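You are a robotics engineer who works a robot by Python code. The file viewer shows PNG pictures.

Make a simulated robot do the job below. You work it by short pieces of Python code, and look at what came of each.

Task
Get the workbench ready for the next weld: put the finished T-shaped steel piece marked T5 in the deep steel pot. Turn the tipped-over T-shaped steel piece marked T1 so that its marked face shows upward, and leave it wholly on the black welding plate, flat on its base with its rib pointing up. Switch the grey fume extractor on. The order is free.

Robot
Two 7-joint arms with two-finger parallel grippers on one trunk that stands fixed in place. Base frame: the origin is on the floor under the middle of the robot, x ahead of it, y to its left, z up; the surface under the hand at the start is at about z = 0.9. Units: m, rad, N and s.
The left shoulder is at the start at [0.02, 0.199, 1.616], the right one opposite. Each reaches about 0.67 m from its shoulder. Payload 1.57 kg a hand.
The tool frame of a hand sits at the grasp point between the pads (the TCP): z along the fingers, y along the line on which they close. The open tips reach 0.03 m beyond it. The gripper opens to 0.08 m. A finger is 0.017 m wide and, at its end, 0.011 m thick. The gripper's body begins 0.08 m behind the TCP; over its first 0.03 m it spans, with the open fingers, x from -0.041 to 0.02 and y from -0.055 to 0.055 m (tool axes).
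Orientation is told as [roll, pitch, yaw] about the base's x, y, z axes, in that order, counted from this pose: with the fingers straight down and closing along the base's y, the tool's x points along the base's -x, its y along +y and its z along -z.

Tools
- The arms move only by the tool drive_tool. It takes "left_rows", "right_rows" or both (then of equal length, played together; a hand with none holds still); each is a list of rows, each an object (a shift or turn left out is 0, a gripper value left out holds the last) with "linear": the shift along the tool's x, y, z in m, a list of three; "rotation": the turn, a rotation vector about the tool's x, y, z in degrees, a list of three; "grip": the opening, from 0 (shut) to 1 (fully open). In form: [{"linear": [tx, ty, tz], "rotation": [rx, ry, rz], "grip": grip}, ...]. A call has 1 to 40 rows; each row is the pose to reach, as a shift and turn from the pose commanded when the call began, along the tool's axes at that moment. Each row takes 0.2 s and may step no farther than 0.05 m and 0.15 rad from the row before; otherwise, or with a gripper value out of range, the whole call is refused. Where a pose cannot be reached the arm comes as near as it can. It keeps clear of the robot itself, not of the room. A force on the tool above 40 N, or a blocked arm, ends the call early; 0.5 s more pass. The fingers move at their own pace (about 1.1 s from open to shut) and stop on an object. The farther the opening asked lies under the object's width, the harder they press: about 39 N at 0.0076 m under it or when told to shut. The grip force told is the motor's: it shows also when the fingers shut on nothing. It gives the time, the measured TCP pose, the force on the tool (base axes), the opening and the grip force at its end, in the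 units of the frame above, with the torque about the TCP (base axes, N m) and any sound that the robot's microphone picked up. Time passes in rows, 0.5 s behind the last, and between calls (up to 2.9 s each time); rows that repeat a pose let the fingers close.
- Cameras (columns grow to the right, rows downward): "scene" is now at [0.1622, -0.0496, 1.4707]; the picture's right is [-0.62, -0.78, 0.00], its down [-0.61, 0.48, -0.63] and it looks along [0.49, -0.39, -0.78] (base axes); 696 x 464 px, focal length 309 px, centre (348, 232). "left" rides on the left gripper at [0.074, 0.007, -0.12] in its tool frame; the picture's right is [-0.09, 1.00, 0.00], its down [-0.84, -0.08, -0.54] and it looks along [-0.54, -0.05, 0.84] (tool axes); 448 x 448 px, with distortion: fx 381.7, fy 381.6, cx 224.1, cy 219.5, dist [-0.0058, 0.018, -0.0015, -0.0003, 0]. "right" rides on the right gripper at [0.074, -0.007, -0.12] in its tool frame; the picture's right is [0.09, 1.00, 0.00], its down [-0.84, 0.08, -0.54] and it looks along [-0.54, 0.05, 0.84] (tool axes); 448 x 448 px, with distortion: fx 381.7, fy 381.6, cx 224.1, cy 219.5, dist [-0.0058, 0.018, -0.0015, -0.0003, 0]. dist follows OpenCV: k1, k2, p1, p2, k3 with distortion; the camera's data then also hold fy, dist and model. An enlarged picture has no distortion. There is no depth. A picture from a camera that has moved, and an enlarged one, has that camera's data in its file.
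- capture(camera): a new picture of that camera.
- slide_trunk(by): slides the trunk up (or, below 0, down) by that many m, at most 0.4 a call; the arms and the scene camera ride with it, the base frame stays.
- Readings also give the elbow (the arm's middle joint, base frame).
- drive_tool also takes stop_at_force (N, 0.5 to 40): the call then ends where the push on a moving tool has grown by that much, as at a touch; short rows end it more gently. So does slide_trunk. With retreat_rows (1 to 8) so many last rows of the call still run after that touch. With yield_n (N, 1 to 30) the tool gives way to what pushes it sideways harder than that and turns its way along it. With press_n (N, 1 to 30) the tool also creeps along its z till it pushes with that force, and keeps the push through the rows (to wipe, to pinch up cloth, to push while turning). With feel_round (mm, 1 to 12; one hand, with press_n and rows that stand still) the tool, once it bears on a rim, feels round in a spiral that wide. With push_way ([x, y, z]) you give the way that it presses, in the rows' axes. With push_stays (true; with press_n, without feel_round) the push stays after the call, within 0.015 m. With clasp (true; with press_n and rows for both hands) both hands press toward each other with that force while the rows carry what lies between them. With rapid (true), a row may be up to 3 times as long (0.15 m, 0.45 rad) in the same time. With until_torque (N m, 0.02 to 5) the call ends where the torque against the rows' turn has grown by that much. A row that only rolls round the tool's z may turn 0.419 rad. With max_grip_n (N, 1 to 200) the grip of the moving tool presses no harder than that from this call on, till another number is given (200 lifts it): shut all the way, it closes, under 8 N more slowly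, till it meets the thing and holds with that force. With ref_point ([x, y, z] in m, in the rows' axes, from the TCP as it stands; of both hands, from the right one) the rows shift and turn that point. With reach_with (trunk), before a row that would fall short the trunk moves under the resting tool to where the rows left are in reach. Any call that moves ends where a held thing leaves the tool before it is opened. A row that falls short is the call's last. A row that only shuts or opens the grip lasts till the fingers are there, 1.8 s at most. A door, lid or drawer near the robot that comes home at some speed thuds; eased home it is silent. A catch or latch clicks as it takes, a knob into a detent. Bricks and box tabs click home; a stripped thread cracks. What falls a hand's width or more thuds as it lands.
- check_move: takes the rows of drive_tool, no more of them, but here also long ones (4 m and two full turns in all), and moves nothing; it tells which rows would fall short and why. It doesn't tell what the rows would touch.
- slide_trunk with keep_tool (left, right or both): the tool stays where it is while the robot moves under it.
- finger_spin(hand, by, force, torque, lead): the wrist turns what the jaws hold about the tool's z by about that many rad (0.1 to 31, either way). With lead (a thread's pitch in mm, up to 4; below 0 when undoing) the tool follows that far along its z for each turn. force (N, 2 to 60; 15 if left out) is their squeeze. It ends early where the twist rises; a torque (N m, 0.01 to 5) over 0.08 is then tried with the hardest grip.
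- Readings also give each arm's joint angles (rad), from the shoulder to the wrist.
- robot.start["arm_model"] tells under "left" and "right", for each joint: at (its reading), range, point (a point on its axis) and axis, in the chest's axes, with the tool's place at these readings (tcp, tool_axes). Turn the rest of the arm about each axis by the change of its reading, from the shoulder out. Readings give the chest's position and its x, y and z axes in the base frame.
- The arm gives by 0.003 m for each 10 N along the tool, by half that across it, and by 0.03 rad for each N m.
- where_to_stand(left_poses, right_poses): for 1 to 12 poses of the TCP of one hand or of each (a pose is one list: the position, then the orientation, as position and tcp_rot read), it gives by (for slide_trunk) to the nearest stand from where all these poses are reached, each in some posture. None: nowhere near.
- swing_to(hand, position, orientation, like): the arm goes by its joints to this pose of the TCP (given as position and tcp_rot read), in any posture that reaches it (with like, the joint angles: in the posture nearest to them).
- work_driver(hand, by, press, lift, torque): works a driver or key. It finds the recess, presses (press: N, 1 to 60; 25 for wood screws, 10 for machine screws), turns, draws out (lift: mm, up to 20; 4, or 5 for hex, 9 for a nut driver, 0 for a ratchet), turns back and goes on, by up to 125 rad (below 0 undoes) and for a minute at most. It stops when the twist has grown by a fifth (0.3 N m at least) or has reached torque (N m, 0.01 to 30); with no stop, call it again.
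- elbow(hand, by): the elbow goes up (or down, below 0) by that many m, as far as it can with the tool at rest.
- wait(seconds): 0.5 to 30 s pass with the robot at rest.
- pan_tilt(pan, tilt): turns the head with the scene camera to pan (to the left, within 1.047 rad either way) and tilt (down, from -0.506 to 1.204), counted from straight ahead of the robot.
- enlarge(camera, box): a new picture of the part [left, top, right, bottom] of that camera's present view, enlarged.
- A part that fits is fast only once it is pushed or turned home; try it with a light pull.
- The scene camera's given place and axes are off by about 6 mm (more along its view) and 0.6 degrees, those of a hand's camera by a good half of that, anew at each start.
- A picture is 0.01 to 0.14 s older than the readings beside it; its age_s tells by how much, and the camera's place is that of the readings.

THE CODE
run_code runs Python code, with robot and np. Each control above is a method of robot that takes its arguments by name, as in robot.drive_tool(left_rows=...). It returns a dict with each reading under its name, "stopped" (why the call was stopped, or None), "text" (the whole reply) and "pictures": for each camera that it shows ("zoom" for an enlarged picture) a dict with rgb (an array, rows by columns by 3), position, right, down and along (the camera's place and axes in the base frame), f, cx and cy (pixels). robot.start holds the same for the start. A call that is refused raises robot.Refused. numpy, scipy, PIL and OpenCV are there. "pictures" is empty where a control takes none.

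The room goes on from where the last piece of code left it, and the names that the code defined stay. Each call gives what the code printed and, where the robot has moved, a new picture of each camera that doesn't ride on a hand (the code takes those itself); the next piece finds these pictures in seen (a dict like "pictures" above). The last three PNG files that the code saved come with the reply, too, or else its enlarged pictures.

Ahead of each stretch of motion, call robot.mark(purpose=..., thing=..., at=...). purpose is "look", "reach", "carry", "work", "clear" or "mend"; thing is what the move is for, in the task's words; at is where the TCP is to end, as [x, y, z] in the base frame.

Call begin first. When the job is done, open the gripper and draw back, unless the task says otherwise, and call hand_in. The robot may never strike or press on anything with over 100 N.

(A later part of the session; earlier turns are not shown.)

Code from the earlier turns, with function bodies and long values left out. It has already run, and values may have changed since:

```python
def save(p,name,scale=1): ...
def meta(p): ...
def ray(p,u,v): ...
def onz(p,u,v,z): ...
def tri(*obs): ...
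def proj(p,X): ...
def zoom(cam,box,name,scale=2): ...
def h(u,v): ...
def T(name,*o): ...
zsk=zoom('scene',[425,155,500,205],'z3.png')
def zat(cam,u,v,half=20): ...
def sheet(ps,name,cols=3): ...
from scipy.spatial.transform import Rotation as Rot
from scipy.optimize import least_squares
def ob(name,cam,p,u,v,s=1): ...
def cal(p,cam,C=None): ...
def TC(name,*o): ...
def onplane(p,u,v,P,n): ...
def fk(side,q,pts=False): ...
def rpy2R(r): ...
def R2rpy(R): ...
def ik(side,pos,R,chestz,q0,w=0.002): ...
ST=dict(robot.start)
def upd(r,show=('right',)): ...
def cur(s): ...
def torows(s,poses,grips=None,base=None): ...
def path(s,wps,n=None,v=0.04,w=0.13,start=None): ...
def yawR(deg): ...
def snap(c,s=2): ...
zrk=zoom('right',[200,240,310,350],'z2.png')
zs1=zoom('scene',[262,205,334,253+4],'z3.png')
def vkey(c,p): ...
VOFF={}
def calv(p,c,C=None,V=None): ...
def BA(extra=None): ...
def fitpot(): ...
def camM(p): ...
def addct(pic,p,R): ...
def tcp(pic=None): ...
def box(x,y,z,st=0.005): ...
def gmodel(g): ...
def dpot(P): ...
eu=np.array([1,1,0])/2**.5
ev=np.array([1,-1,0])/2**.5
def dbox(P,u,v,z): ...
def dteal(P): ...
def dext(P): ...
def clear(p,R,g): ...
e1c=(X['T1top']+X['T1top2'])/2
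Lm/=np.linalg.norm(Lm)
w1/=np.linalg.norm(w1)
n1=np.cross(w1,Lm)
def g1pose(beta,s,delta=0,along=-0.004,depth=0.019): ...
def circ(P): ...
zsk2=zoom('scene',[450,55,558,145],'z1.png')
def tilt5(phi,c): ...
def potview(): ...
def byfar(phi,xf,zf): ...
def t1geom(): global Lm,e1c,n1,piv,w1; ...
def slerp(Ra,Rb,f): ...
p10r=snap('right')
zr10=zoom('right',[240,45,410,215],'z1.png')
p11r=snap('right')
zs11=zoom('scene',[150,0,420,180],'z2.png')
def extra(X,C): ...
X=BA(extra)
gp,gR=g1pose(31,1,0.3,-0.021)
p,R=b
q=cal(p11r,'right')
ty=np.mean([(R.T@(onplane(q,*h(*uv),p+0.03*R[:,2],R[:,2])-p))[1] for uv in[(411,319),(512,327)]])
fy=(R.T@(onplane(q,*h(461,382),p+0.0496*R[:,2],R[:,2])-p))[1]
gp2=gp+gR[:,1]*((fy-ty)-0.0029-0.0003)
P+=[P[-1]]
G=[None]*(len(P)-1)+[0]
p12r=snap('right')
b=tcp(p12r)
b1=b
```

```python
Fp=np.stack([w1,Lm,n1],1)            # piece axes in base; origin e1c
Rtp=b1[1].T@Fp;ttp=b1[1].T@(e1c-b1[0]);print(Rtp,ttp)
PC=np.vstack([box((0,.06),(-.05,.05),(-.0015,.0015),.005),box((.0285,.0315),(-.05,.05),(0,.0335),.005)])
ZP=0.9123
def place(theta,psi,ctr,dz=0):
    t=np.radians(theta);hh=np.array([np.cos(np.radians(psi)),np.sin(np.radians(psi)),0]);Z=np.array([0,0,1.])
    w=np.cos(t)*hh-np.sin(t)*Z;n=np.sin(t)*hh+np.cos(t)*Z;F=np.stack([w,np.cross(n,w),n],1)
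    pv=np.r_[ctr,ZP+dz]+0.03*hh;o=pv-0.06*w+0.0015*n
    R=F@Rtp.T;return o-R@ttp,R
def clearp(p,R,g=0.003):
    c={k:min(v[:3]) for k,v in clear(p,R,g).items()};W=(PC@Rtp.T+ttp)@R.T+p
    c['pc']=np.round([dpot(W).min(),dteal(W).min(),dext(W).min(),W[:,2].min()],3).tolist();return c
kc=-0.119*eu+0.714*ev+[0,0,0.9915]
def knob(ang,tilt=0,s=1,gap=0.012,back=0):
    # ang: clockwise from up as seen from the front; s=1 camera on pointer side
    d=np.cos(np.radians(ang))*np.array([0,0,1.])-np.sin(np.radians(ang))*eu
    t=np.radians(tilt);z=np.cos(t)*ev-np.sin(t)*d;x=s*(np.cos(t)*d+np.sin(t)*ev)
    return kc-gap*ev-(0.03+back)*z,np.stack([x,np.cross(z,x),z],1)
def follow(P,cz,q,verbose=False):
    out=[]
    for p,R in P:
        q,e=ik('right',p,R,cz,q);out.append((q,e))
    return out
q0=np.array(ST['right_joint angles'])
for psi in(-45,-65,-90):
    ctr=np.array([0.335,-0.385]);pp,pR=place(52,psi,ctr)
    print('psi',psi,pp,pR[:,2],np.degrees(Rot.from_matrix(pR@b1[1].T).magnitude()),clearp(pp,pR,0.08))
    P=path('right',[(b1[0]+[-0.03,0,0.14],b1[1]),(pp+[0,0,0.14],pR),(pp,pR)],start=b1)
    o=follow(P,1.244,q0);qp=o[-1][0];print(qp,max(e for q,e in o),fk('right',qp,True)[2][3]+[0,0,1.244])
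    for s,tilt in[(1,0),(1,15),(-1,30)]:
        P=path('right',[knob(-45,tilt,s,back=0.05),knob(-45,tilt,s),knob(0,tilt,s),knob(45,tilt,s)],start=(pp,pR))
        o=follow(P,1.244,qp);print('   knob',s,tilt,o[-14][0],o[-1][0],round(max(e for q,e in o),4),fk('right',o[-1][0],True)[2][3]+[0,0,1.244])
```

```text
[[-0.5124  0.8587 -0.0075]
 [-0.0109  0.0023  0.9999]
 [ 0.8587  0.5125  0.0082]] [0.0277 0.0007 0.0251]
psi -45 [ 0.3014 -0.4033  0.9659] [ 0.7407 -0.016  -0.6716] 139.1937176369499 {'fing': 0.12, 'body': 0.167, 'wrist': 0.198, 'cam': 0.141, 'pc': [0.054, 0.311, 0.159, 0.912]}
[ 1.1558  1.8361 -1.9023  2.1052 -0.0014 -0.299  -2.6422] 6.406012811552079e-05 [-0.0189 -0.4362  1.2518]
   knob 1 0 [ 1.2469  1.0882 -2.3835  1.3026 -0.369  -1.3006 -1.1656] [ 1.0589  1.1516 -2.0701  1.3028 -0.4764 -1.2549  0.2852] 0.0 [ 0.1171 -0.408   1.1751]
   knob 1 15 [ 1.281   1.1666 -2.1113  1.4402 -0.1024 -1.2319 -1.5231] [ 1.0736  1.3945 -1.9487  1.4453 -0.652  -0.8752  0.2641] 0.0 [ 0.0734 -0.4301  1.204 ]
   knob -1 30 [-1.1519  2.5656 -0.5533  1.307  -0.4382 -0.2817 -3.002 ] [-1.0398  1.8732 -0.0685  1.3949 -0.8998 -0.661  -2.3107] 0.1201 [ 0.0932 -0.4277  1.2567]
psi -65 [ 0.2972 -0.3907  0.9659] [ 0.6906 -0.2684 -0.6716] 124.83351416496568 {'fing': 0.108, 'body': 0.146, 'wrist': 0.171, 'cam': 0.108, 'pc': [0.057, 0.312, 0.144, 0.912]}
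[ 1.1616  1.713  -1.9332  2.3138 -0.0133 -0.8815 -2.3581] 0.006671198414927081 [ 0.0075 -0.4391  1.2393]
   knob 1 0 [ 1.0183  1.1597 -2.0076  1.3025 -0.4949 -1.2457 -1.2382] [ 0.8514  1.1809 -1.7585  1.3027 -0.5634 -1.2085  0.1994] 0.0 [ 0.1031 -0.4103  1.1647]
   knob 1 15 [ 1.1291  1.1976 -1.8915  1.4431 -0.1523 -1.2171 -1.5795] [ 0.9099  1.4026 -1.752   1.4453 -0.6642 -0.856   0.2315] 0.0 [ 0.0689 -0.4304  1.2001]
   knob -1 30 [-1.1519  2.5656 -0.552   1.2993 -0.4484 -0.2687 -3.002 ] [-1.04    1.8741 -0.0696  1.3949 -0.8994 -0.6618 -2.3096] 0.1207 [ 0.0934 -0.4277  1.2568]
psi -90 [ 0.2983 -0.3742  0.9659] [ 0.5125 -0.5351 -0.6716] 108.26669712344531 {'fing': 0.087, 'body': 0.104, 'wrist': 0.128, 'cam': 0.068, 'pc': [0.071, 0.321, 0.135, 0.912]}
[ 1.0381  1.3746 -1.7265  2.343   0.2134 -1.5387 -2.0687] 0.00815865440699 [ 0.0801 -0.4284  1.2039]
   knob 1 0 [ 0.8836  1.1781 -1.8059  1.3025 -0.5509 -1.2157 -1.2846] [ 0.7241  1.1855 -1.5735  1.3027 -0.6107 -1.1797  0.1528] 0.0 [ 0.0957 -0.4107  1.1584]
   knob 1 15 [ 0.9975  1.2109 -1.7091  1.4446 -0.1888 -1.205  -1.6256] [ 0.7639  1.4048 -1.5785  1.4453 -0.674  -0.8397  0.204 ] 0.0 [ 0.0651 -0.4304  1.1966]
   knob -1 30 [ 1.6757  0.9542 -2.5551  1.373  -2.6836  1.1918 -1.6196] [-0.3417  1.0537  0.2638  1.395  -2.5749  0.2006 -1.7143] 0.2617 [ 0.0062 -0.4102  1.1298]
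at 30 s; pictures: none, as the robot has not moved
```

```python
ctr=(-0.028*eu+0.475*ev)[:2];psi=-50;TH=52
pp,pR=place(TH,psi,ctr);UP=0.11
s0=(b1[0]+[0,0,UP],b1[1])
def carry(s0):
    return path('right',[([0.50,-0.235,1.09],slerp(s0[1],pR,0.22)),([0.38,-0.33,1.09],slerp(s0[1],pR,0.6)),(pp+[0.015,0,0.09],slerp(s0[1],pR,0.9)),(pp+[0,0,0.02],pR)],start=s0)
P=carry(s0)
for (p,R),(q,e) in zip(P,follow(P,1.244+UP,q0)): print(p,q.round(2),round(e,4),clearp(p,R))
for dz in(0.02,0.05,0.08): print(clearp(b1[0]+[0,0,dz],b1[1]))
Pk=path('right',[knob(-45,20,1,back=0.05),knob(-45,20,1),knob(0,20,1),knob(45,20,1)],start=(pp,pR))
o=follow(Pk,1.244+UP,q);print(o[-14],o[-7],o[-1],max(e for q,e in o))
robot.mark(purpose='carry',thing='T-shaped steel piece marked T1',at=pp.tolist())
r=upd(robot.slide_trunk(by=UP))
p13r=snap('right');addct(p13r,*cur('right'));b=tcp(p13r);print(b[0],R2rpy(b[1]))
zs13=zoom('scene',[170,0,350,120],'z2.png')
print(robot.check_move(right_rows=torows('right',carry(b),None,b))['text'])
```

```text
[ 0.5617 -0.1958  1.0648] [ 1.15  0.16 -1.4   0.77  0.32 -1.15 -0.64] 0.0 {'fing': 0.075, 'body': 0.082, 'wrist': 0.132, 'cam': 0.139, 'pc': [0.065, 0.032, 0.093, 1.012]}
[ 0.5495 -0.203   1.0721] [ 1.15  0.28 -1.43  1.    0.31 -1.24 -0.68] 0.0 {'fing': 0.071, 'body': 0.081, 'wrist': 0.134, 'cam': 0.148, 'pc': [0.055, 0.048, 0.089, 1.017]}
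[ 0.5336 -0.2128  1.0808] [ 1.15  0.41 -1.47  1.23  0.31 -1.31 -0.74] 0.0 {'fing': 0.065, 'body': 0.079, 'wrist': 0.137, 'cam': 0.16, 'pc': [0.042, 0.069, 0.085, 1.023]}
[ 0.5176 -0.2231  1.0872] [ 1.16  0.52 -1.51  1.41  0.31 -1.35 -0.81] 0.0 {'fing': 0.06, 'body': 0.081, 'wrist': 0.14, 'cam': 0.169, 'pc': [0.033, 0.091, 0.084, 1.027]}
[ 0.5014 -0.234   1.09  ] [ 1.17  0.62 -1.55  1.56  0.29 -1.36 -0.87] 0.0 {'fing': 0.057, 'body': 0.083, 'wrist': 0.14, 'cam': 0.175, 'pc': [0.034, 0.113, 0.085, 1.028]}
[ 0.485  -0.2461  1.09  ] [ 1.17  0.72 -1.59  1.69  0.27 -1.36 -0.94] 0.0 {'fing': 0.057, 'body': 0.084, 'wrist': 0.139, 'cam': 0.178, 'pc': [0.024, 0.135, 0.087, 1.026]}
[ 0.4682 -0.2597  1.09  ] [ 1.18  0.82 -1.64  1.8   0.24 -1.34 -1.02] 0.0 {'fing': 0.058, 'body': 0.087, 'wrist': 0.14, 'cam': 0.18, 'pc': [0.021, 0.16, 0.09, 1.025]}
[ 0.4512 -0.2742  1.09  ] [ 1.19  0.92 -1.68  1.91  0.21 -1.31 -1.1 ] 0.0 {'fing': 0.059, 'body': 0.094, 'wrist': 0.143, 'cam': 0.183, 'pc': [0.02, 0.184, 0.093, 1.024]}
[ 0.4342 -0.2888  1.09  ] [ 1.19  1.03 -1.73  2.    0.17 -1.27 -1.19] 0.0 {'fing': 0.06, 'body': 0.102, 'wrist': 0.149, 'cam': 0.185, 'pc': [0.019, 0.2, 0.096, 1.023]}
[ 0.4174 -0.303   1.09  ] [ 1.2   1.13 -1.77  2.07  0.12 -1.22 -1.29] 0.0 {'fing': 0.061, 'body': 0.105, 'wrist': 0.157, 'cam': 0.188, 'pc': [0.019, 0.214, 0.098, 1.023]}
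[ 0.4008 -0.3159  1.09  ] [ 1.2   1.23 -1.81  2.13  0.08 -1.15 -1.39] 0.0 {'fing': 0.061, 'body': 0.107, 'wrist': 0.166, 'cam': 0.187, 'pc': [0.019, 0.227, 0.101, 1.023]}
[ 0.3848 -0.3271  1.09  ] [ 1.2   1.33 -1.84  2.19  0.03 -1.09 -1.5 ] 0.0 {'fing': 0.061, 'body': 0.114, 'wrist': 0.178, 'cam': 0.187, 'pc': [0.032, 0.239, 0.106, 1.023]}
[ 0.3689 -0.3366  1.0895] [ 1.2   1.42 -1.87  2.23 -0.01 -1.02 -1.62] 0.0 {'fing': 0.064, 'body': 0.126, 'wrist': 0.19, 'cam': 0.188, 'pc': [0.046, 0.251, 0.114, 1.023]}
[ 0.3525 -0.3464  1.0869] [ 1.19  1.51 -1.89  2.25 -0.06 -0.94 -1.72] 0.0 {'fing': 0.071, 'body': 0.141, 'wrist': 0.202, 'cam': 0.19, 'pc': [0.055, 0.262, 0.122, 1.021]}
[ 0.3363 -0.3557  1.0822] [ 1.16  1.59 -1.91  2.27 -0.12 -0.85 -1.82] 0.0 {'fing': 0.081, 'body': 0.153, 'wrist': 0.213, 'cam': 0.192, 'pc': [0.057, 0.274, 0.131, 1.018]}
[ 0.321  -0.3635  1.0754] [ 1.13  1.65 -1.94  2.26 -0.19 -0.77 -1.9 ] 0.0 {'fing': 0.087, 'body': 0.162, 'wrist': 0.222, 'cam': 0.194, 'pc': [0.052, 0.284, 0.141, 1.013]}
[ 0.3073 -0.3689  1.0667] [ 1.1   1.69 -1.96  2.25 -0.27 -0.71 -1.97] 0.0 {'fing': 0.094, 'body': 0.169, 'wrist': 0.229, 'cam': 0.196, 'pc': [0.048, 0.293, 0.153, 1.006]}
[ 0.2961 -0.3709  1.056 ] [ 1.07  1.7  -1.98  2.23 -0.34 -0.67 -2.03] 0.0 {'fing': 0.099, 'body': 0.176, 'wrist': 0.233, 'cam': 0.194, 'pc': [0.044, 0.299, 0.165, 0.998]}
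[ 0.2874 -0.3709  1.0273] [ 1.02  1.63 -2.05  2.14 -0.5  -0.68 -1.99] 0.0 {'fing': 0.102, 'body': 0.176, 'wrist': 0.224, 'cam': 0.177, 'pc': [0.041, 0.302, 0.178, 0.971]}
[ 0.2827 -0.3709  0.998 ] [ 0.97  1.53 -2.09  2.04 -0.62 -0.7  -1.91] 0.0 {'fing': 0.108, 'body': 0.172, 'wrist': 0.213, 'cam': 0.163, 'pc': [0.044, 0.303, 0.186, 0.944]}
[ 0.281  -0.3709  0.9859] [ 0.94  1.49 -2.11  1.99 -0.66 -0.71 -1.88] 0.0 {'fing': 0.11, 'body': 0.169, 'wrist': 0.208, 'cam': 0.157, 'pc': [0.046, 0.304, 0.189, 0.932]}
{'fing': 0.035, 'body': 0.017, 'wrist': 0.054, 'cam': 0.045, 'pc': [0.073, 0.018, 0.095, 0.919]}
{'fing': 0.043, 'body': 0.028, 'wrist': 0.078, 'cam': 0.075, 'pc': [0.072, 0.018, 0.095, 0.949]}
{'fing': 0.05, 'body': 0.055, 'wrist': 0.104, 'cam': 0.105, 'pc': [0.07, 0.018, 0.095, 0.979]}
(array([ 0.8266,  0.799 , -1.8031,  0.7867, -0.1272, -1.0032, -1.3893]), np.float64(1.4941625851036268e-05)) (array([ 0.7064,  1.0581, -1.6329,  1.0165, -0.5024, -0.7654, -0.4023]), np.float64(1.3516834515539855e-05)) (array([ 0.5651,  1.0033, -1.5779,  0.774 , -1.045 , -0.7319,  0.7153]), np.float64(9.773181951827473e-06)) 2.612968995111444e-05
t 32.4 stopped None chest [-0.0004, -0.0008, 1.3545]
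right {'position': [0.5673, -0.1921, 1.0609], 'tcp_rot': [-0.778, 0.402, 1.353], 'contact_force': [0.4, 0.4, -1.2], 'moment': [0.04, 0.05, 0.0], 'gripper_width': 0.0026, 'grip_force': 39.2, 'joint angles': [1.162, 0.077, -1.4, 0.609, 0.33, -1.079, -0.632], 'elbow': [0.246, -0.1917, 1.2606]}
[ 0.5667 -0.193   1.0601] [-0.7786  0.4025  1.3559]
every row is in reach
at 32 s; pictures: scene, right.png, z2.png
```

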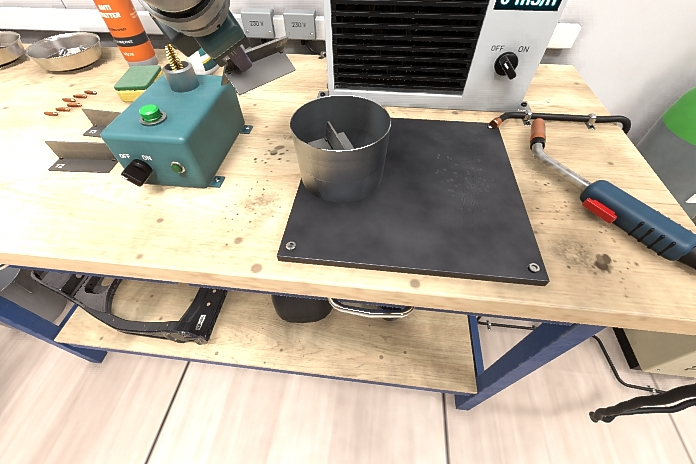

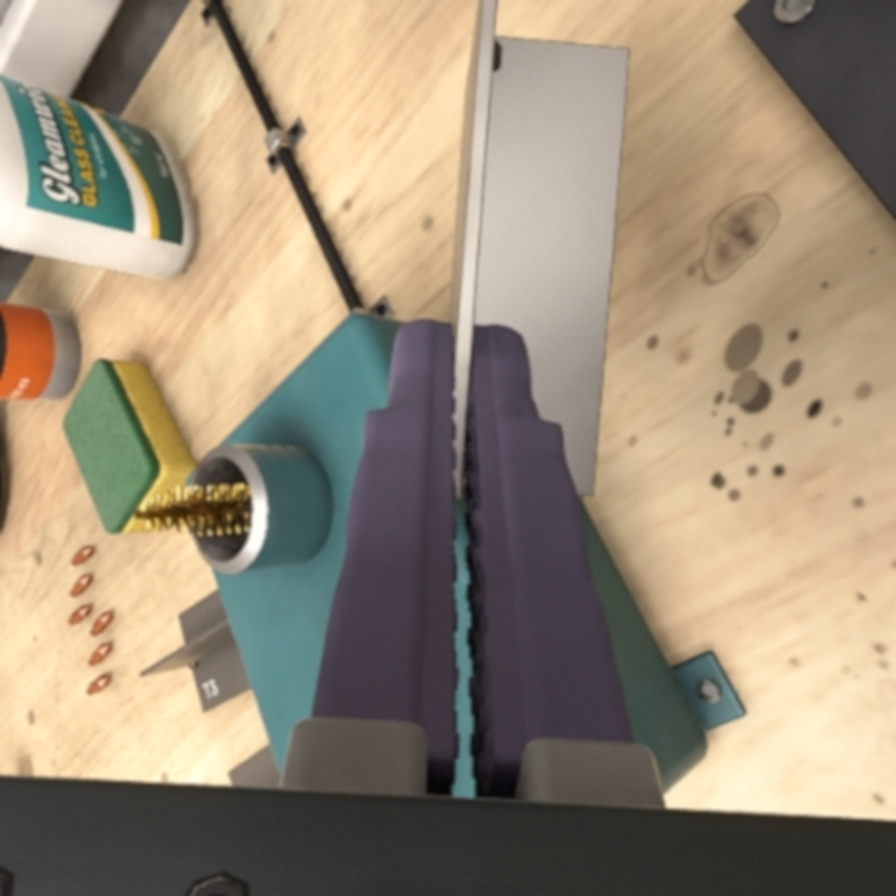

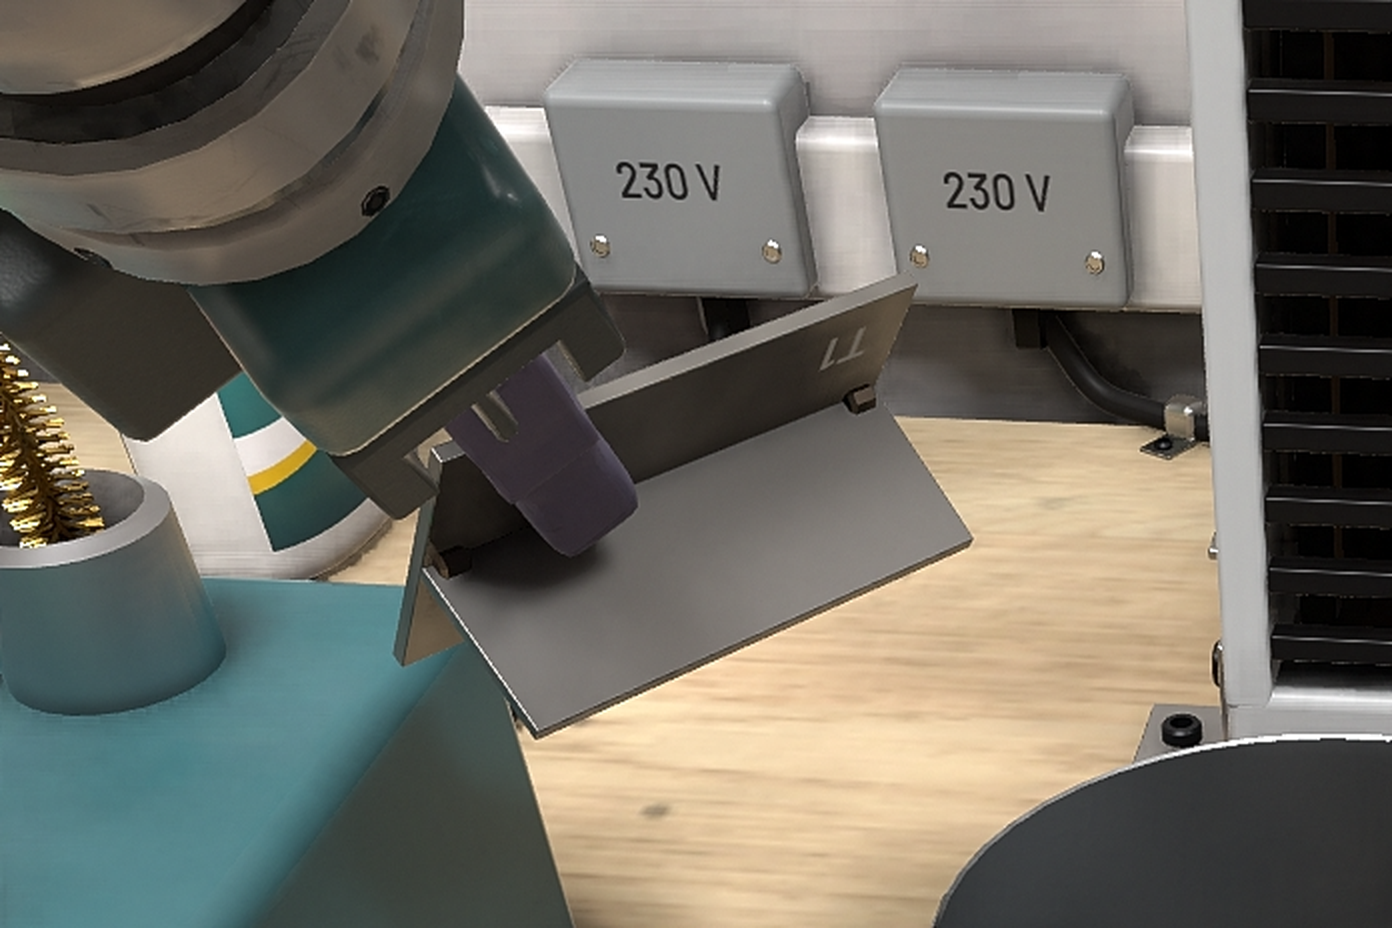

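```python
def carry(s0):
    return path('right',[([0.50,-0.235,1.10],slerp(s0[1],pR,0.22)),([0.38,-0.33,1.10],slerp(s0[1],pR,0.6)),(pp+[0.015,0,0.09],slerp(s0[1],pR,0.9)),(pp+[0,0,0.018],pR)],start=s0)
rows=torows('right',carry(b),None,b)
t=robot.check_move(right_rows=rows)['text'];print(t);assert 'every row' in t
r=upd(robot.drive_tool(right_rows=rows))
p14r=snap('right');addct(p14r,*cur('right'));b=tcp(p14r);print(b[0],R2rpy(b[1]))
zs14=zoom('scene',[360,90,570,230],'z2.png')
```

```text
every row is in reach
t 37.3 stopped None chest [-0.0004, -0.0008, 1.3546]
right {'position': [0.2813, -0.3699, 0.9848], 'tcp_rot': [0.751, 0.41, -2.084], 'contact_force': [0.3, 0.8, -2.6], 'moment': [-0.02, 0.12, -0.01], 'gripper_width': 0.0026, 'grip_force': 39.1, 'joint angles': [0.899, 1.478, -2.065, 1.986, -0.667, -0.723, -1.883], 'elbow': [0.0484, -0.435, 1.3145]}
{"right joints allow a turn about the tool's z of": [4.887, -1.047]}
[ 0.2793 -0.3712  0.9849] [ 0.752   0.4088 -2.0831]
at 37 s; pictures: scene, right.png, z2.png
```

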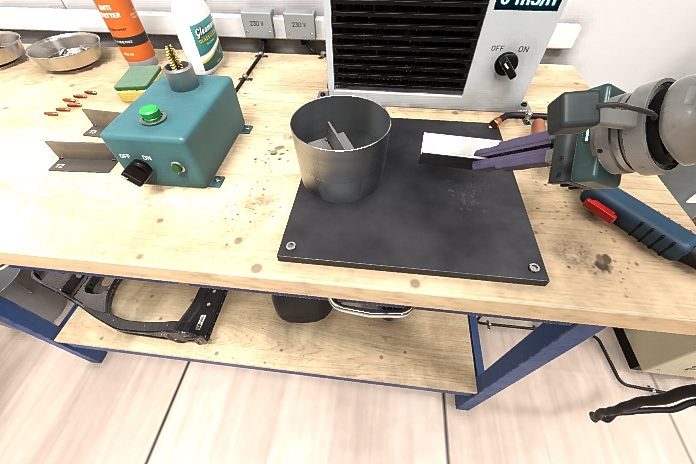

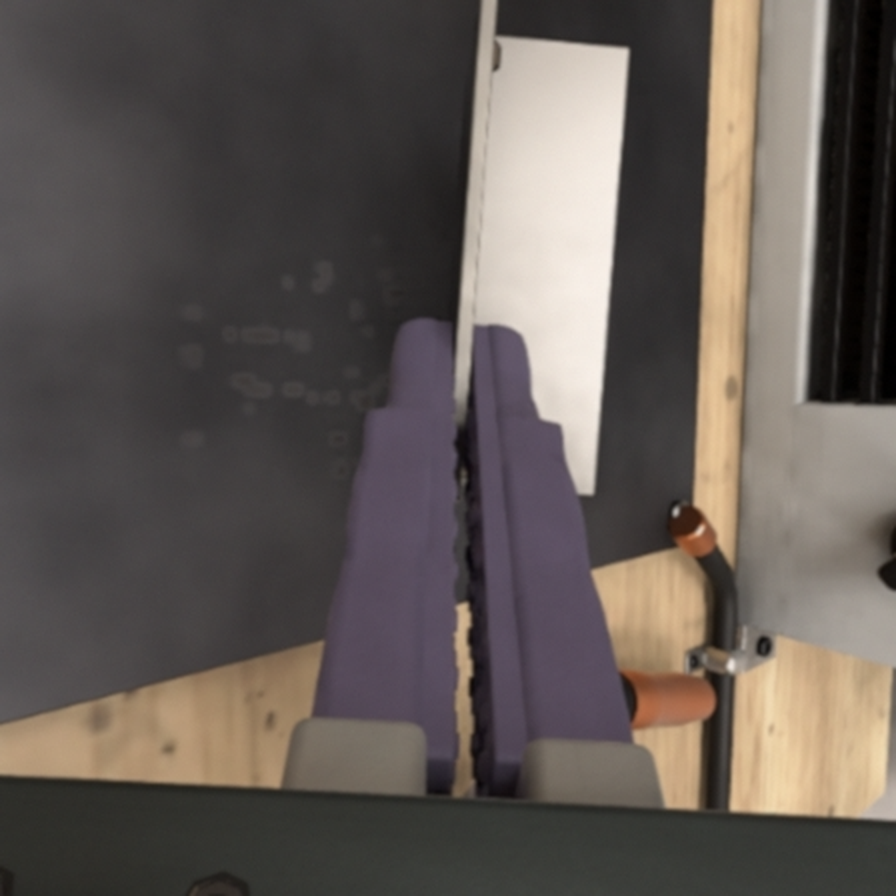

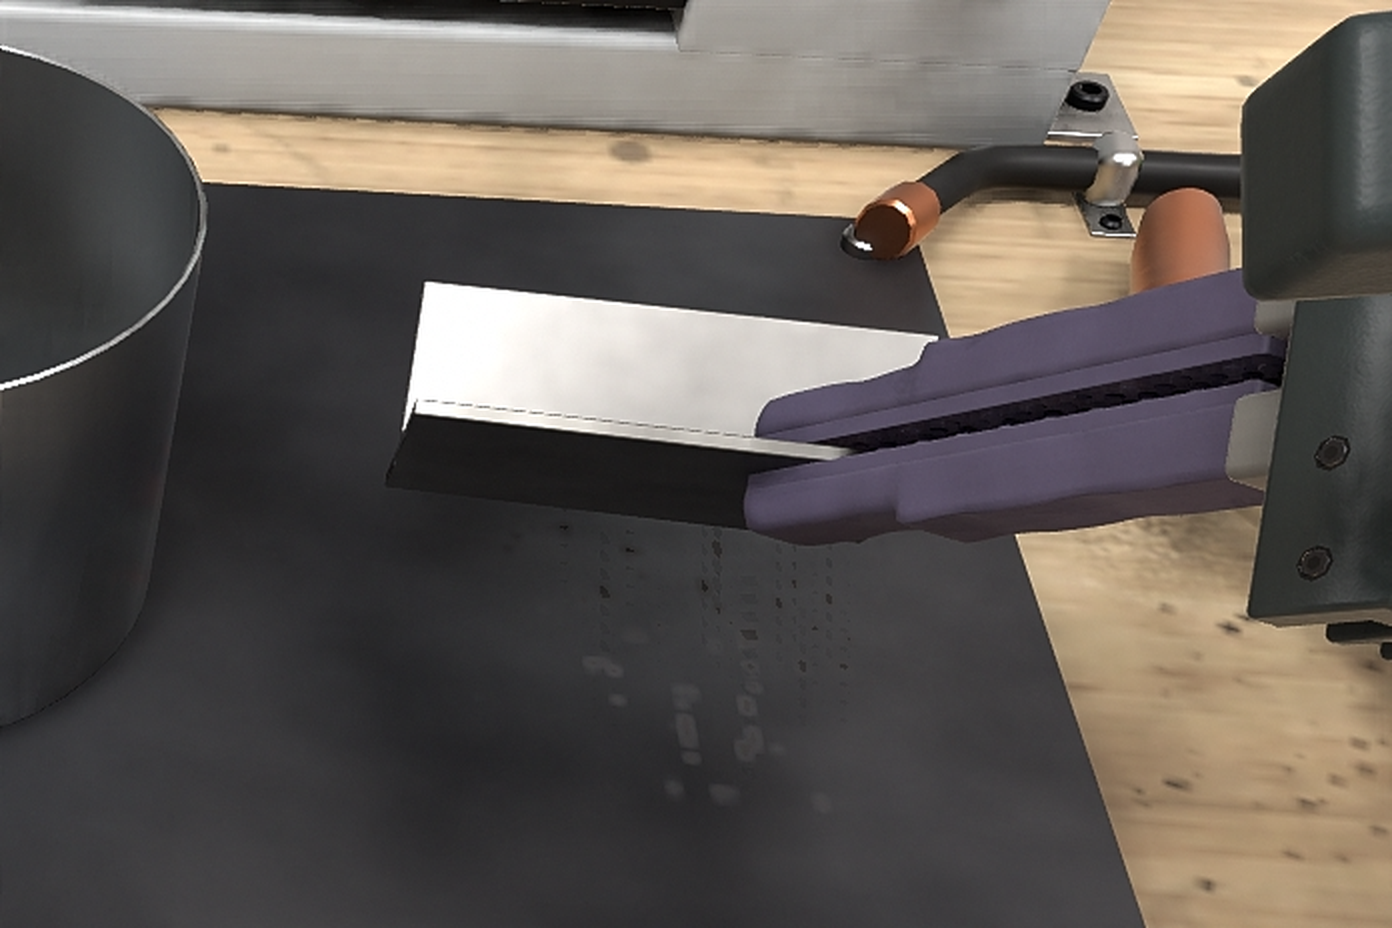

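```python
P=[(pp+[0,0,dz],pR) for dz in(0.0135,0.009,0.0055,0.003,0.0015,0.0003,-0.0007,-0.0017,-0.0027)]
r=upd(robot.drive_tool(right_rows=torows('right',P,None,b),stop_at_force=2.5))
p15r=snap('right');addct(p15r,*cur('right'));b=tcp(p15r);print(b[0],R2rpy(b[1]),pp)
for l in(-.05,.05): print((np.array([.06,l,-.0015])@Rtp.T+ttp)@b[1].T+b[0])
zs15=zoom('scene',[360,90,570,230],'z2.png')
```

```text
t 39.8 stopped stopped in row 9 (right hand): the force on the tool changed by as much as was asked; the commanded pose now lies on the row's line, as far along as the tool got chest [-0.0004, -0.0008, 1.3545]
right {'position': [0.2844, -0.3687, 0.9662], 'tcp_rot': [0.749, 0.412, -2.093], 'contact_force': [0.0, 0.4, -1.9], 'moment': [0.01, 0.04, -0.03], 'gripper_width': 0.0026, 'grip_force': 39.0, 'joint angles': [0.857, 1.398, -2.068, 1.902, -0.696, -0.75, -1.812], 'elbow': [0.0616, -0.4308, 1.3031]}
{"right joints allow a turn about the tool's z of": [4.887, -1.222], 'stopped in row 9 (right hand)': "the force on the tool changed by as much as was asked; the commanded pose now lies on the row's line, as far along as the tool got"}
[ 0.2811 -0.3696  0.9648] [ 0.7486  0.4101 -2.0934] [ 0.281  -0.3709  0.9659]
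[ 0.2968 -0.4096  0.9111]
[ 0.3739 -0.3459  0.9111]
at 40 s; pictures: scene, right.png, z2.png
```

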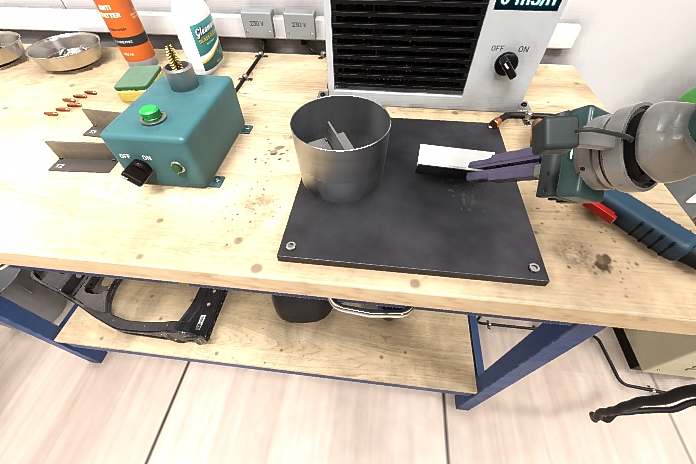

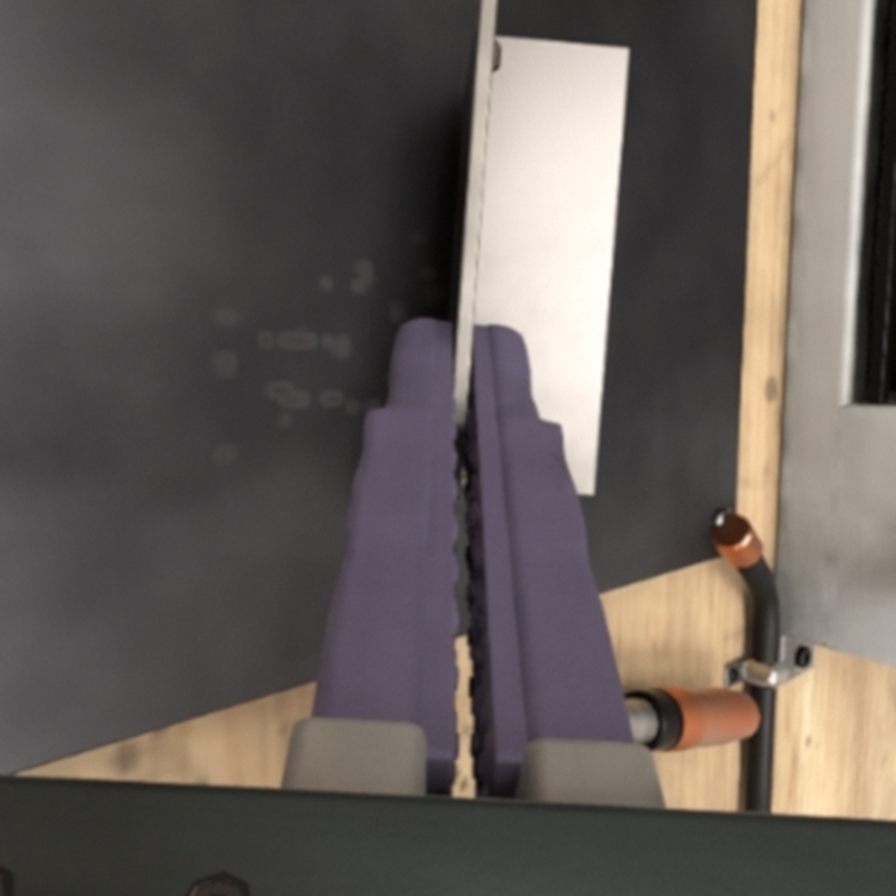

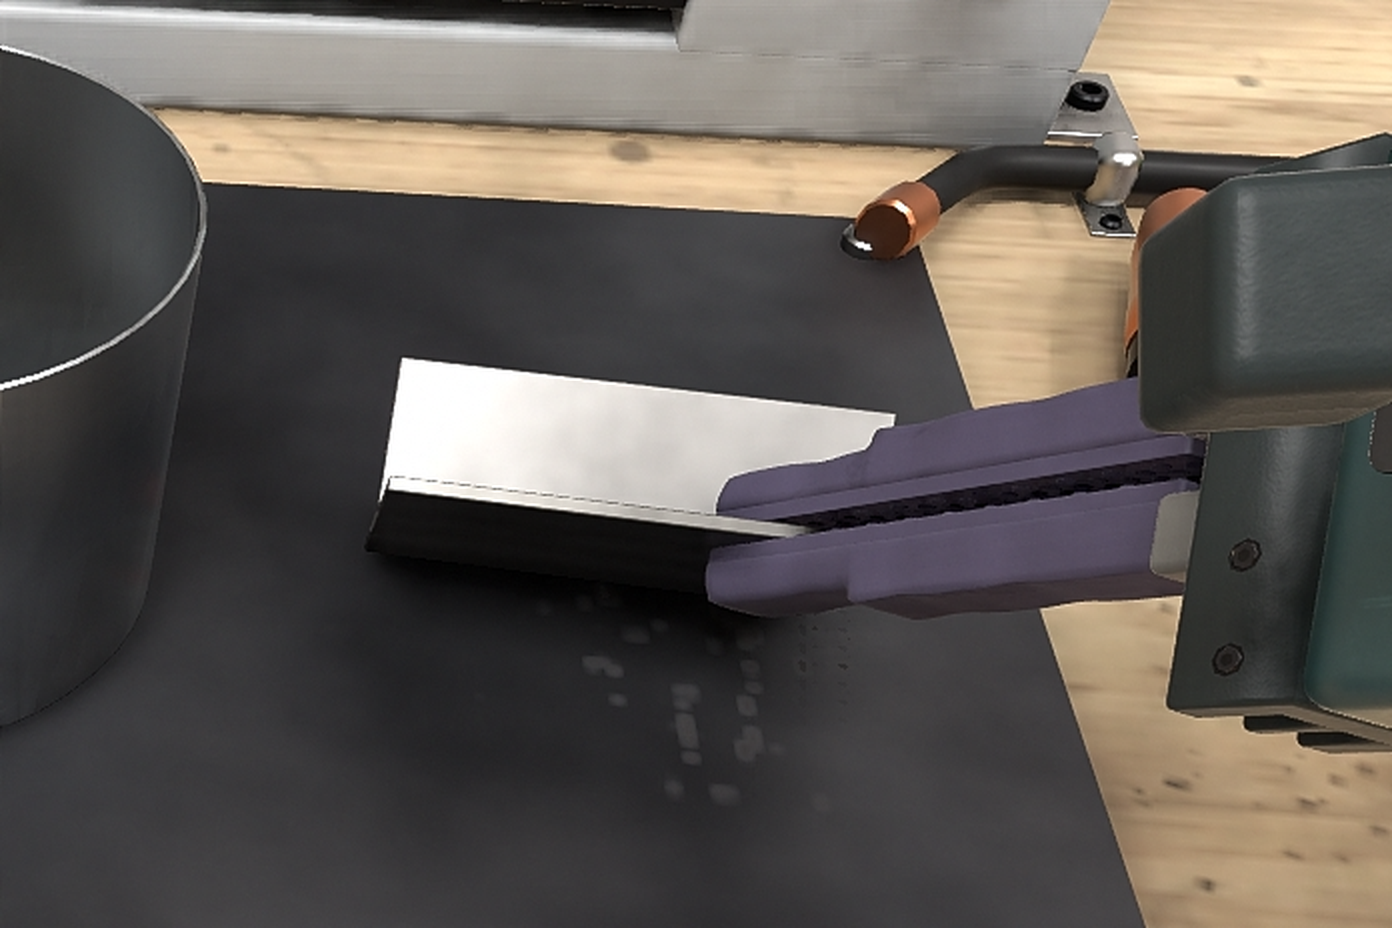

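```python
Fw=b[1]@Rtp;wv=Fw[:,0];hh=np.r_[wv[:2],0];hh/=np.linalg.norm(hh)
seq=[(13,0,0),(18,3,0),(25,6,0),(33,8.5,0),(42,9.5,0),(51,9.5,0),(59,9.5,0),(66,9.5,0),(72,9.5,0),(77,9.5,1),(80,9.5,3),(80,9.5,6),(80,10,10),(80,12,16)]
P=[(b[0]-d*1e-3*wv-k*1e-3*hh,b[1]) for g,d,k in seq];G=[g/80 for g,d,k in seq]
low=[]
for (p,R),(g,d,k) in zip(P,seq):
    W=gmodel(g*1e-3)['fing']@R.T+p;low.append(round((W[:,2].min()-0.9111)*1e3,1))
print(low);assert min(low)>1.8
robot.mark(purpose='carry',thing='T-shaped steel piece marked T1',at=P[-1][0].tolist())
r=upd(robot.drive_tool(right_rows=torows('right',P,G,b)))
p16r=snap('right');addct(p16r,*cur('right'));b=tcp(p16r);print(b[0],R2rpy(b[1]))
zs16=zoom('scene',[360,90,570,230],'z2.png')
```

```text
[np.float64(19.2), np.float64(20.0), np.float64(20.2), np.float64(19.7), np.float64(17.6), np.float64(14.8), np.float64(12.3), np.float64(10.1), np.float64(8.3), np.float64(6.7), np.float64(5.8), np.float64(5.8), np.float64(6.2), np.float64(7.7)]
t 43.3 stopped None chest [-0.0003, -0.0009, 1.3546]
right {'position': [0.2681, -0.3515, 0.9739], 'tcp_rot': [0.749, 0.414, -2.092], 'contact_force': [0.2, -0.2, 0.8], 'moment': [-0.03, 0.01, -0.01], 'gripper_width': 0.0797, 'grip_force': 0.0, 'joint angles': [0.838, 1.424, -2.075, 2.019, -0.677, -0.834, -1.873], 'elbow': [0.054, -0.4348, 1.3062]}
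{"right joints allow a turn about the tool's z of": [4.887, -1.222]}
[ 0.2678 -0.3528  0.9742] [ 0.7471  0.413  -2.0951]
at 43 s; pictures: scene, right.png, z2.png
```

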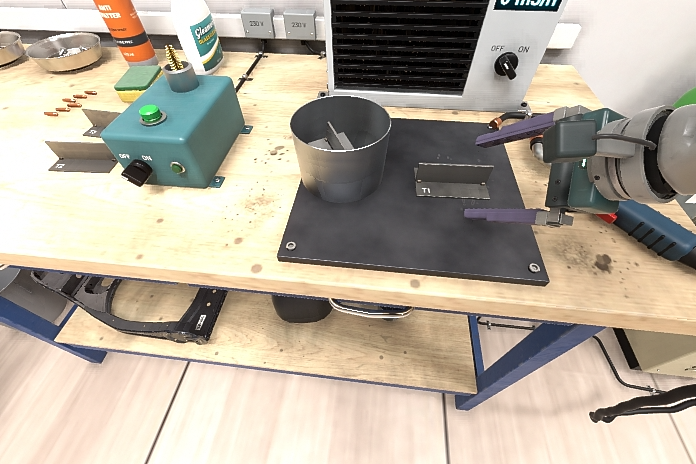

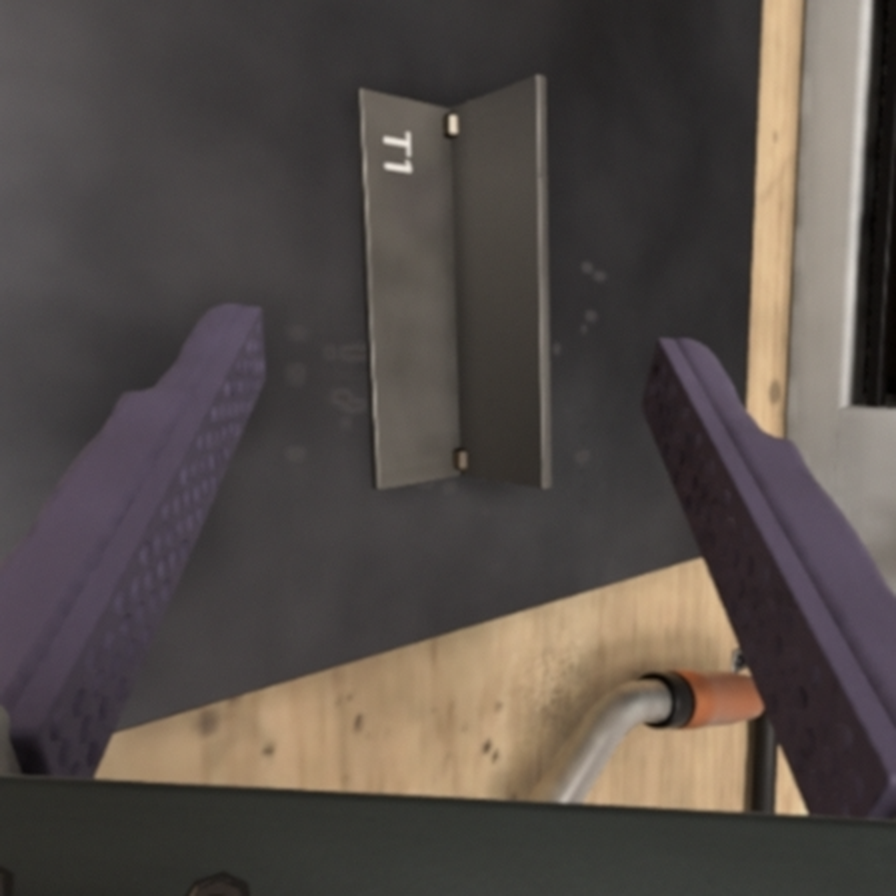

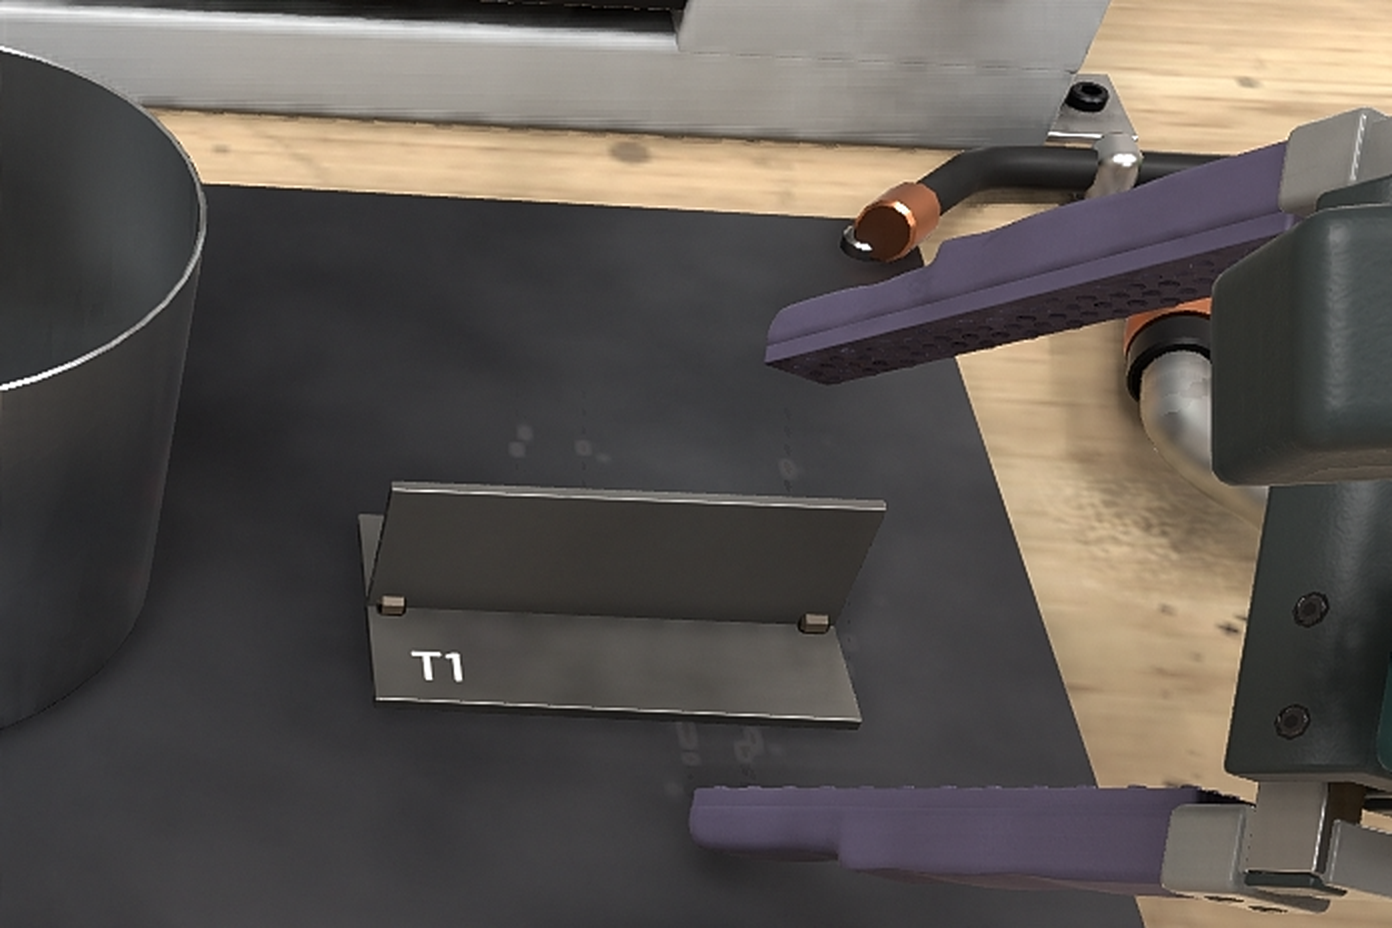

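```python
ob('footbolt','right',p14r,765,645,2);ob('footbolt','right',p15r,803,656,2);ob('footbolt','scene',zs14,1089,93,2);ob('nozzle','scene',zs14,882,232,2);ob('nozzle','right',p14r,685,521,2);ob('nozzle','right',p15r,730,529,2)
ob('spot3','scene',zs14,628,151,2);ob('spot3','right',p14r,731,387,2);ob('spot3','right',p15r,770,388,2);ob('spot3','scene',zsk2,135,792,2)
for n,(a,c) in dict(U1=((362,89),(376,698)),U2=((378,488),(861,721)),U3=((540,75),(392,485)),U4=((546,488),(885,504))).items(): ob(n,'right',p16r,*a,2);ob(n,'scene',zs16,*c,2)
X=BA(extra)
def uvz(x): return np.array([x@eu,x@ev,x[2]])
for n in['U1','U2','U3','U4','cornNR','cornNL','cornFL','mark0','mark1','O_on','O_off','spot3','nozzle']: print(n,uvz(X[n]))
vp=(X['O_on']+X['O_off'])@ev/2
for nm,p,c,pts in[('scene2',zsk2,'scene',[(655,230),(600,239),(550,277),(518,328),(700,238)]),('scene1',zsk,'scene',[(715,375),(640,390),(575,433),(780,384),(820,414)]),('hand',zrk,'right',[(430,768),(490,753),(535,713),(385,757),(553,672)])]:
    print(nm,[uvz(onplane(calv(p,c),*h(*uv),vp*ev,ev))[[0,2]] for uv in pts])
front=[(zsk2,'scene',[(665,251),(720,270),(744,322),(730,372),(580,454),(535,432),(514,380),(545,305)]),(zsk,'scene',[(720,415),(800,435),(849,500),(825,565),(620,620),(565,585),(547,535)]),(zrk,'right',[(341,685),(365,725),(430,741),(500,712),(540,645),(515,588),(352,645)])]
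rays=[ray(calv(p,c),*h(*uv)) for p,c,pts in front for uv in pts]
s=least_squares(lambda x:[np.linalg.norm(uvz(o+d*(x[1]-o@ev)/(d@ev))[[0,2]]-x[[0,2]])-x[3] for o,d in rays],[-.119,.708,.991,.018]);print('disc',s.x,np.abs(s.fun).max())
m=uvz(X['mark0'])-uvz(X['mark1']);print('angle',np.degrees(np.arctan2(m[0],m[2])))
vf=X['mark0']@ev
print([uvz(onplane(calv(zsk2,'scene'),*h(*uv),(vf+0.002)*ev,ev)) for uv in[(668,499),(722,468),(628,326),(574,360)]])
```

```text
cost 49.51034416102685 {'scene': array([ 0.0028,  0.0014, -0.0119, -0.0007, -0.0096,  0.0018]), 'left': array([-0.0008, -0.001 , -0.0023,  0.0021, -0.0028, -0.001 ]), 'right': array([-0.0003, -0.0023,  0.0053, -0.0012, -0.0075,  0.0037])}
U1 [0.02   0.461  0.9127]
U2 [-0.0803  0.4657  0.912 ]
U3 [0.0214 0.4902 0.9453]
U4 [-0.0794  0.4965  0.9438]
cornNR [-0.1253  0.3405  0.9116]
cornNL [0.1882 0.3399 0.9115]
cornFL [0.1888 0.6586 0.9114]
mark0 [-0.1092  0.6843  1.001 ]
mark1 [-0.1168  0.6847  0.9931]
O_on [-0.1361  0.7148  1.0114]
O_off [-0.093   0.7147  1.0114]
spot3 [-0.0595  0.7087  0.8993]
nozzle [-0.1116  0.6388  0.9207]
scene2 [array([-0.1198,  1.0071]), array([-0.1114,  1.0052]), array([-0.1055,  0.9986]), array([-0.1031,  0.9897]), array([-0.1275,  1.0061])]
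scene1 [array([-0.1187,  1.0066]), array([-0.1105,  1.0034]), array([-0.1045,  0.9959]), array([-0.1268,  1.0059]), array([-0.1328,  1.0017])]
hand [array([-0.1258,  1.0055]), array([-0.1155,  1.0057]), array([-0.1072,  1.    ]), array([-0.1335,  1.0008]), array([-0.1034,  0.9926])]
disc [-0.1202  0.707   0.9896  0.0177] 0.0006579012471091029
angle 43.99706056234435
[array([-0.1283,  0.6863,  0.9754]), array([-0.1349,  0.6863,  0.9812]), array([-0.1114,  0.6863,  1.0042]), array([-0.1048,  0.6863,  0.9982])]
at 43 s; pictures: none, as the robot has not moved
```

```python
kc=-0.1202*eu+0.7147*ev+[0,0,0.9896]
TILT=15
def knob(ang,back=0,tilt=TILT):
    d=np.cos(np.radians(ang))*np.array([0,0,1.])-np.sin(np.radians(ang))*eu
    t=np.radians(tilt);z=np.cos(t)*ev-np.sin(t)*d;x=np.cos(t)*d+np.sin(t)*ev
    return kc-0.0135*ev-0.002*d-(0.03+back)*z,np.stack([x,np.cross(z,x),z],1)
kp,kR=knob(-45,0.04)
b=tcp()
P=path('right',[(b[0]+[-0.002,0,0.04],slerp(b[1],kR,0.1)),(b[0]+[0.02,-0.06,0.075],slerp(b[1],kR,0.55)),(kp,kR)],start=b)
G=[1,0.9,0.8,0.7,0.6,0.5]+[0.42]*(len(P)-6)
def dT1(W): return dbox(W,(-.083,.025),(.458,.528),(.9,.948))
for (p,R),g in zip(P+[knob(a) for a in(-45,0,45)],G+[.2]*3):
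    W=np.vstack(list(gmodel(g*.08).values()))@R.T+p;print(p,round(dT1(W).min(),3),round(dpot(W).min(),3),round(W[:,2].min(),3),round((W@ev).max(),3))
rows=torows('right',P,G,b)
t=robot.check_move(right_rows=torows('right',P+[knob(-45,.02)]+[knob(a) for a in range(-45,54,7)],None,b))['text'];print(t)
if 'every row' in t:
    robot.mark(purpose='reach',thing='grey fume extractor',at=knob(-45)[0].tolist())
    r=upd(robot.drive_tool(right_rows=rows))
    p17r=snap('right');addct(p17r,*cur('right'));b=tcp(p17r);print(b[0],R2rpy(b[1]),kp,R2rpy(kR))
    zr17=zoom('right',[150,60,310,220],'z1.png')
```

```text
[ 0.267  -0.3528  0.9867] 0.031 0.109 0.931 0.497
[ 0.2658 -0.3528  1.0145] 0.033 0.114 0.961 0.493
[ 0.2678 -0.359   1.0294] 0.037 0.11 0.979 0.495
[ 0.273  -0.3743  1.0405] 0.045 0.11 0.993 0.505
[ 0.2803 -0.3946  1.0473] 0.056 0.116 1.004 0.521
[ 0.2891 -0.4154  1.0492] 0.062 0.127 1.01 0.539
[ 0.3031 -0.4389  1.0447] 0.063 0.133 1.007 0.563
[ 0.3238 -0.4668  1.0339] 0.044 0.118 0.99 0.595
[ 0.3465 -0.4951  1.0192] 0.023 0.103 0.97 0.629
[ 0.364  -0.5163  1.0065] 0.005 0.094 0.953 0.654
[ 0.3711 -0.5249  1.001 ] 0.0 0.089 0.946 0.665
[ 0.3932 -0.5574  0.9937] 0.002 0.096 0.939 0.703
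[ 0.3903 -0.5603  0.9954] 0.033 0.132 0.976 0.703
[ 0.3875 -0.5632  0.9937] 0.047 0.144 0.939 0.703
every row is in reach
t 45.9 stopped None chest [0.0006, 0.0003, 1.3541]
right {'position': [0.3721, -0.5231, 1.0021], 'tcp_rot': [1.319, 0.755, -2.713], 'contact_force': [0.6, -0.3, 0.1], 'moment': [0.01, 0.0, -0.03], 'gripper_width': 0.0339, 'grip_force': 0.0, 'joint angles': [0.794, 0.883, -1.852, 1.086, -0.234, -1.274, -1.372], 'elbow': [0.1382, -0.3681, 1.2275]}
{"right joints allow a turn about the tool's z of": [4.887, -1.92]}
[ 0.3718 -0.5247  1.0017] [ 1.3165  0.7548 -2.7153] [ 0.3711 -0.5249  1.001 ] [ 1.3175  0.7519 -2.7184]
at 46 s; pictures: scene, right.png, z1.png
```

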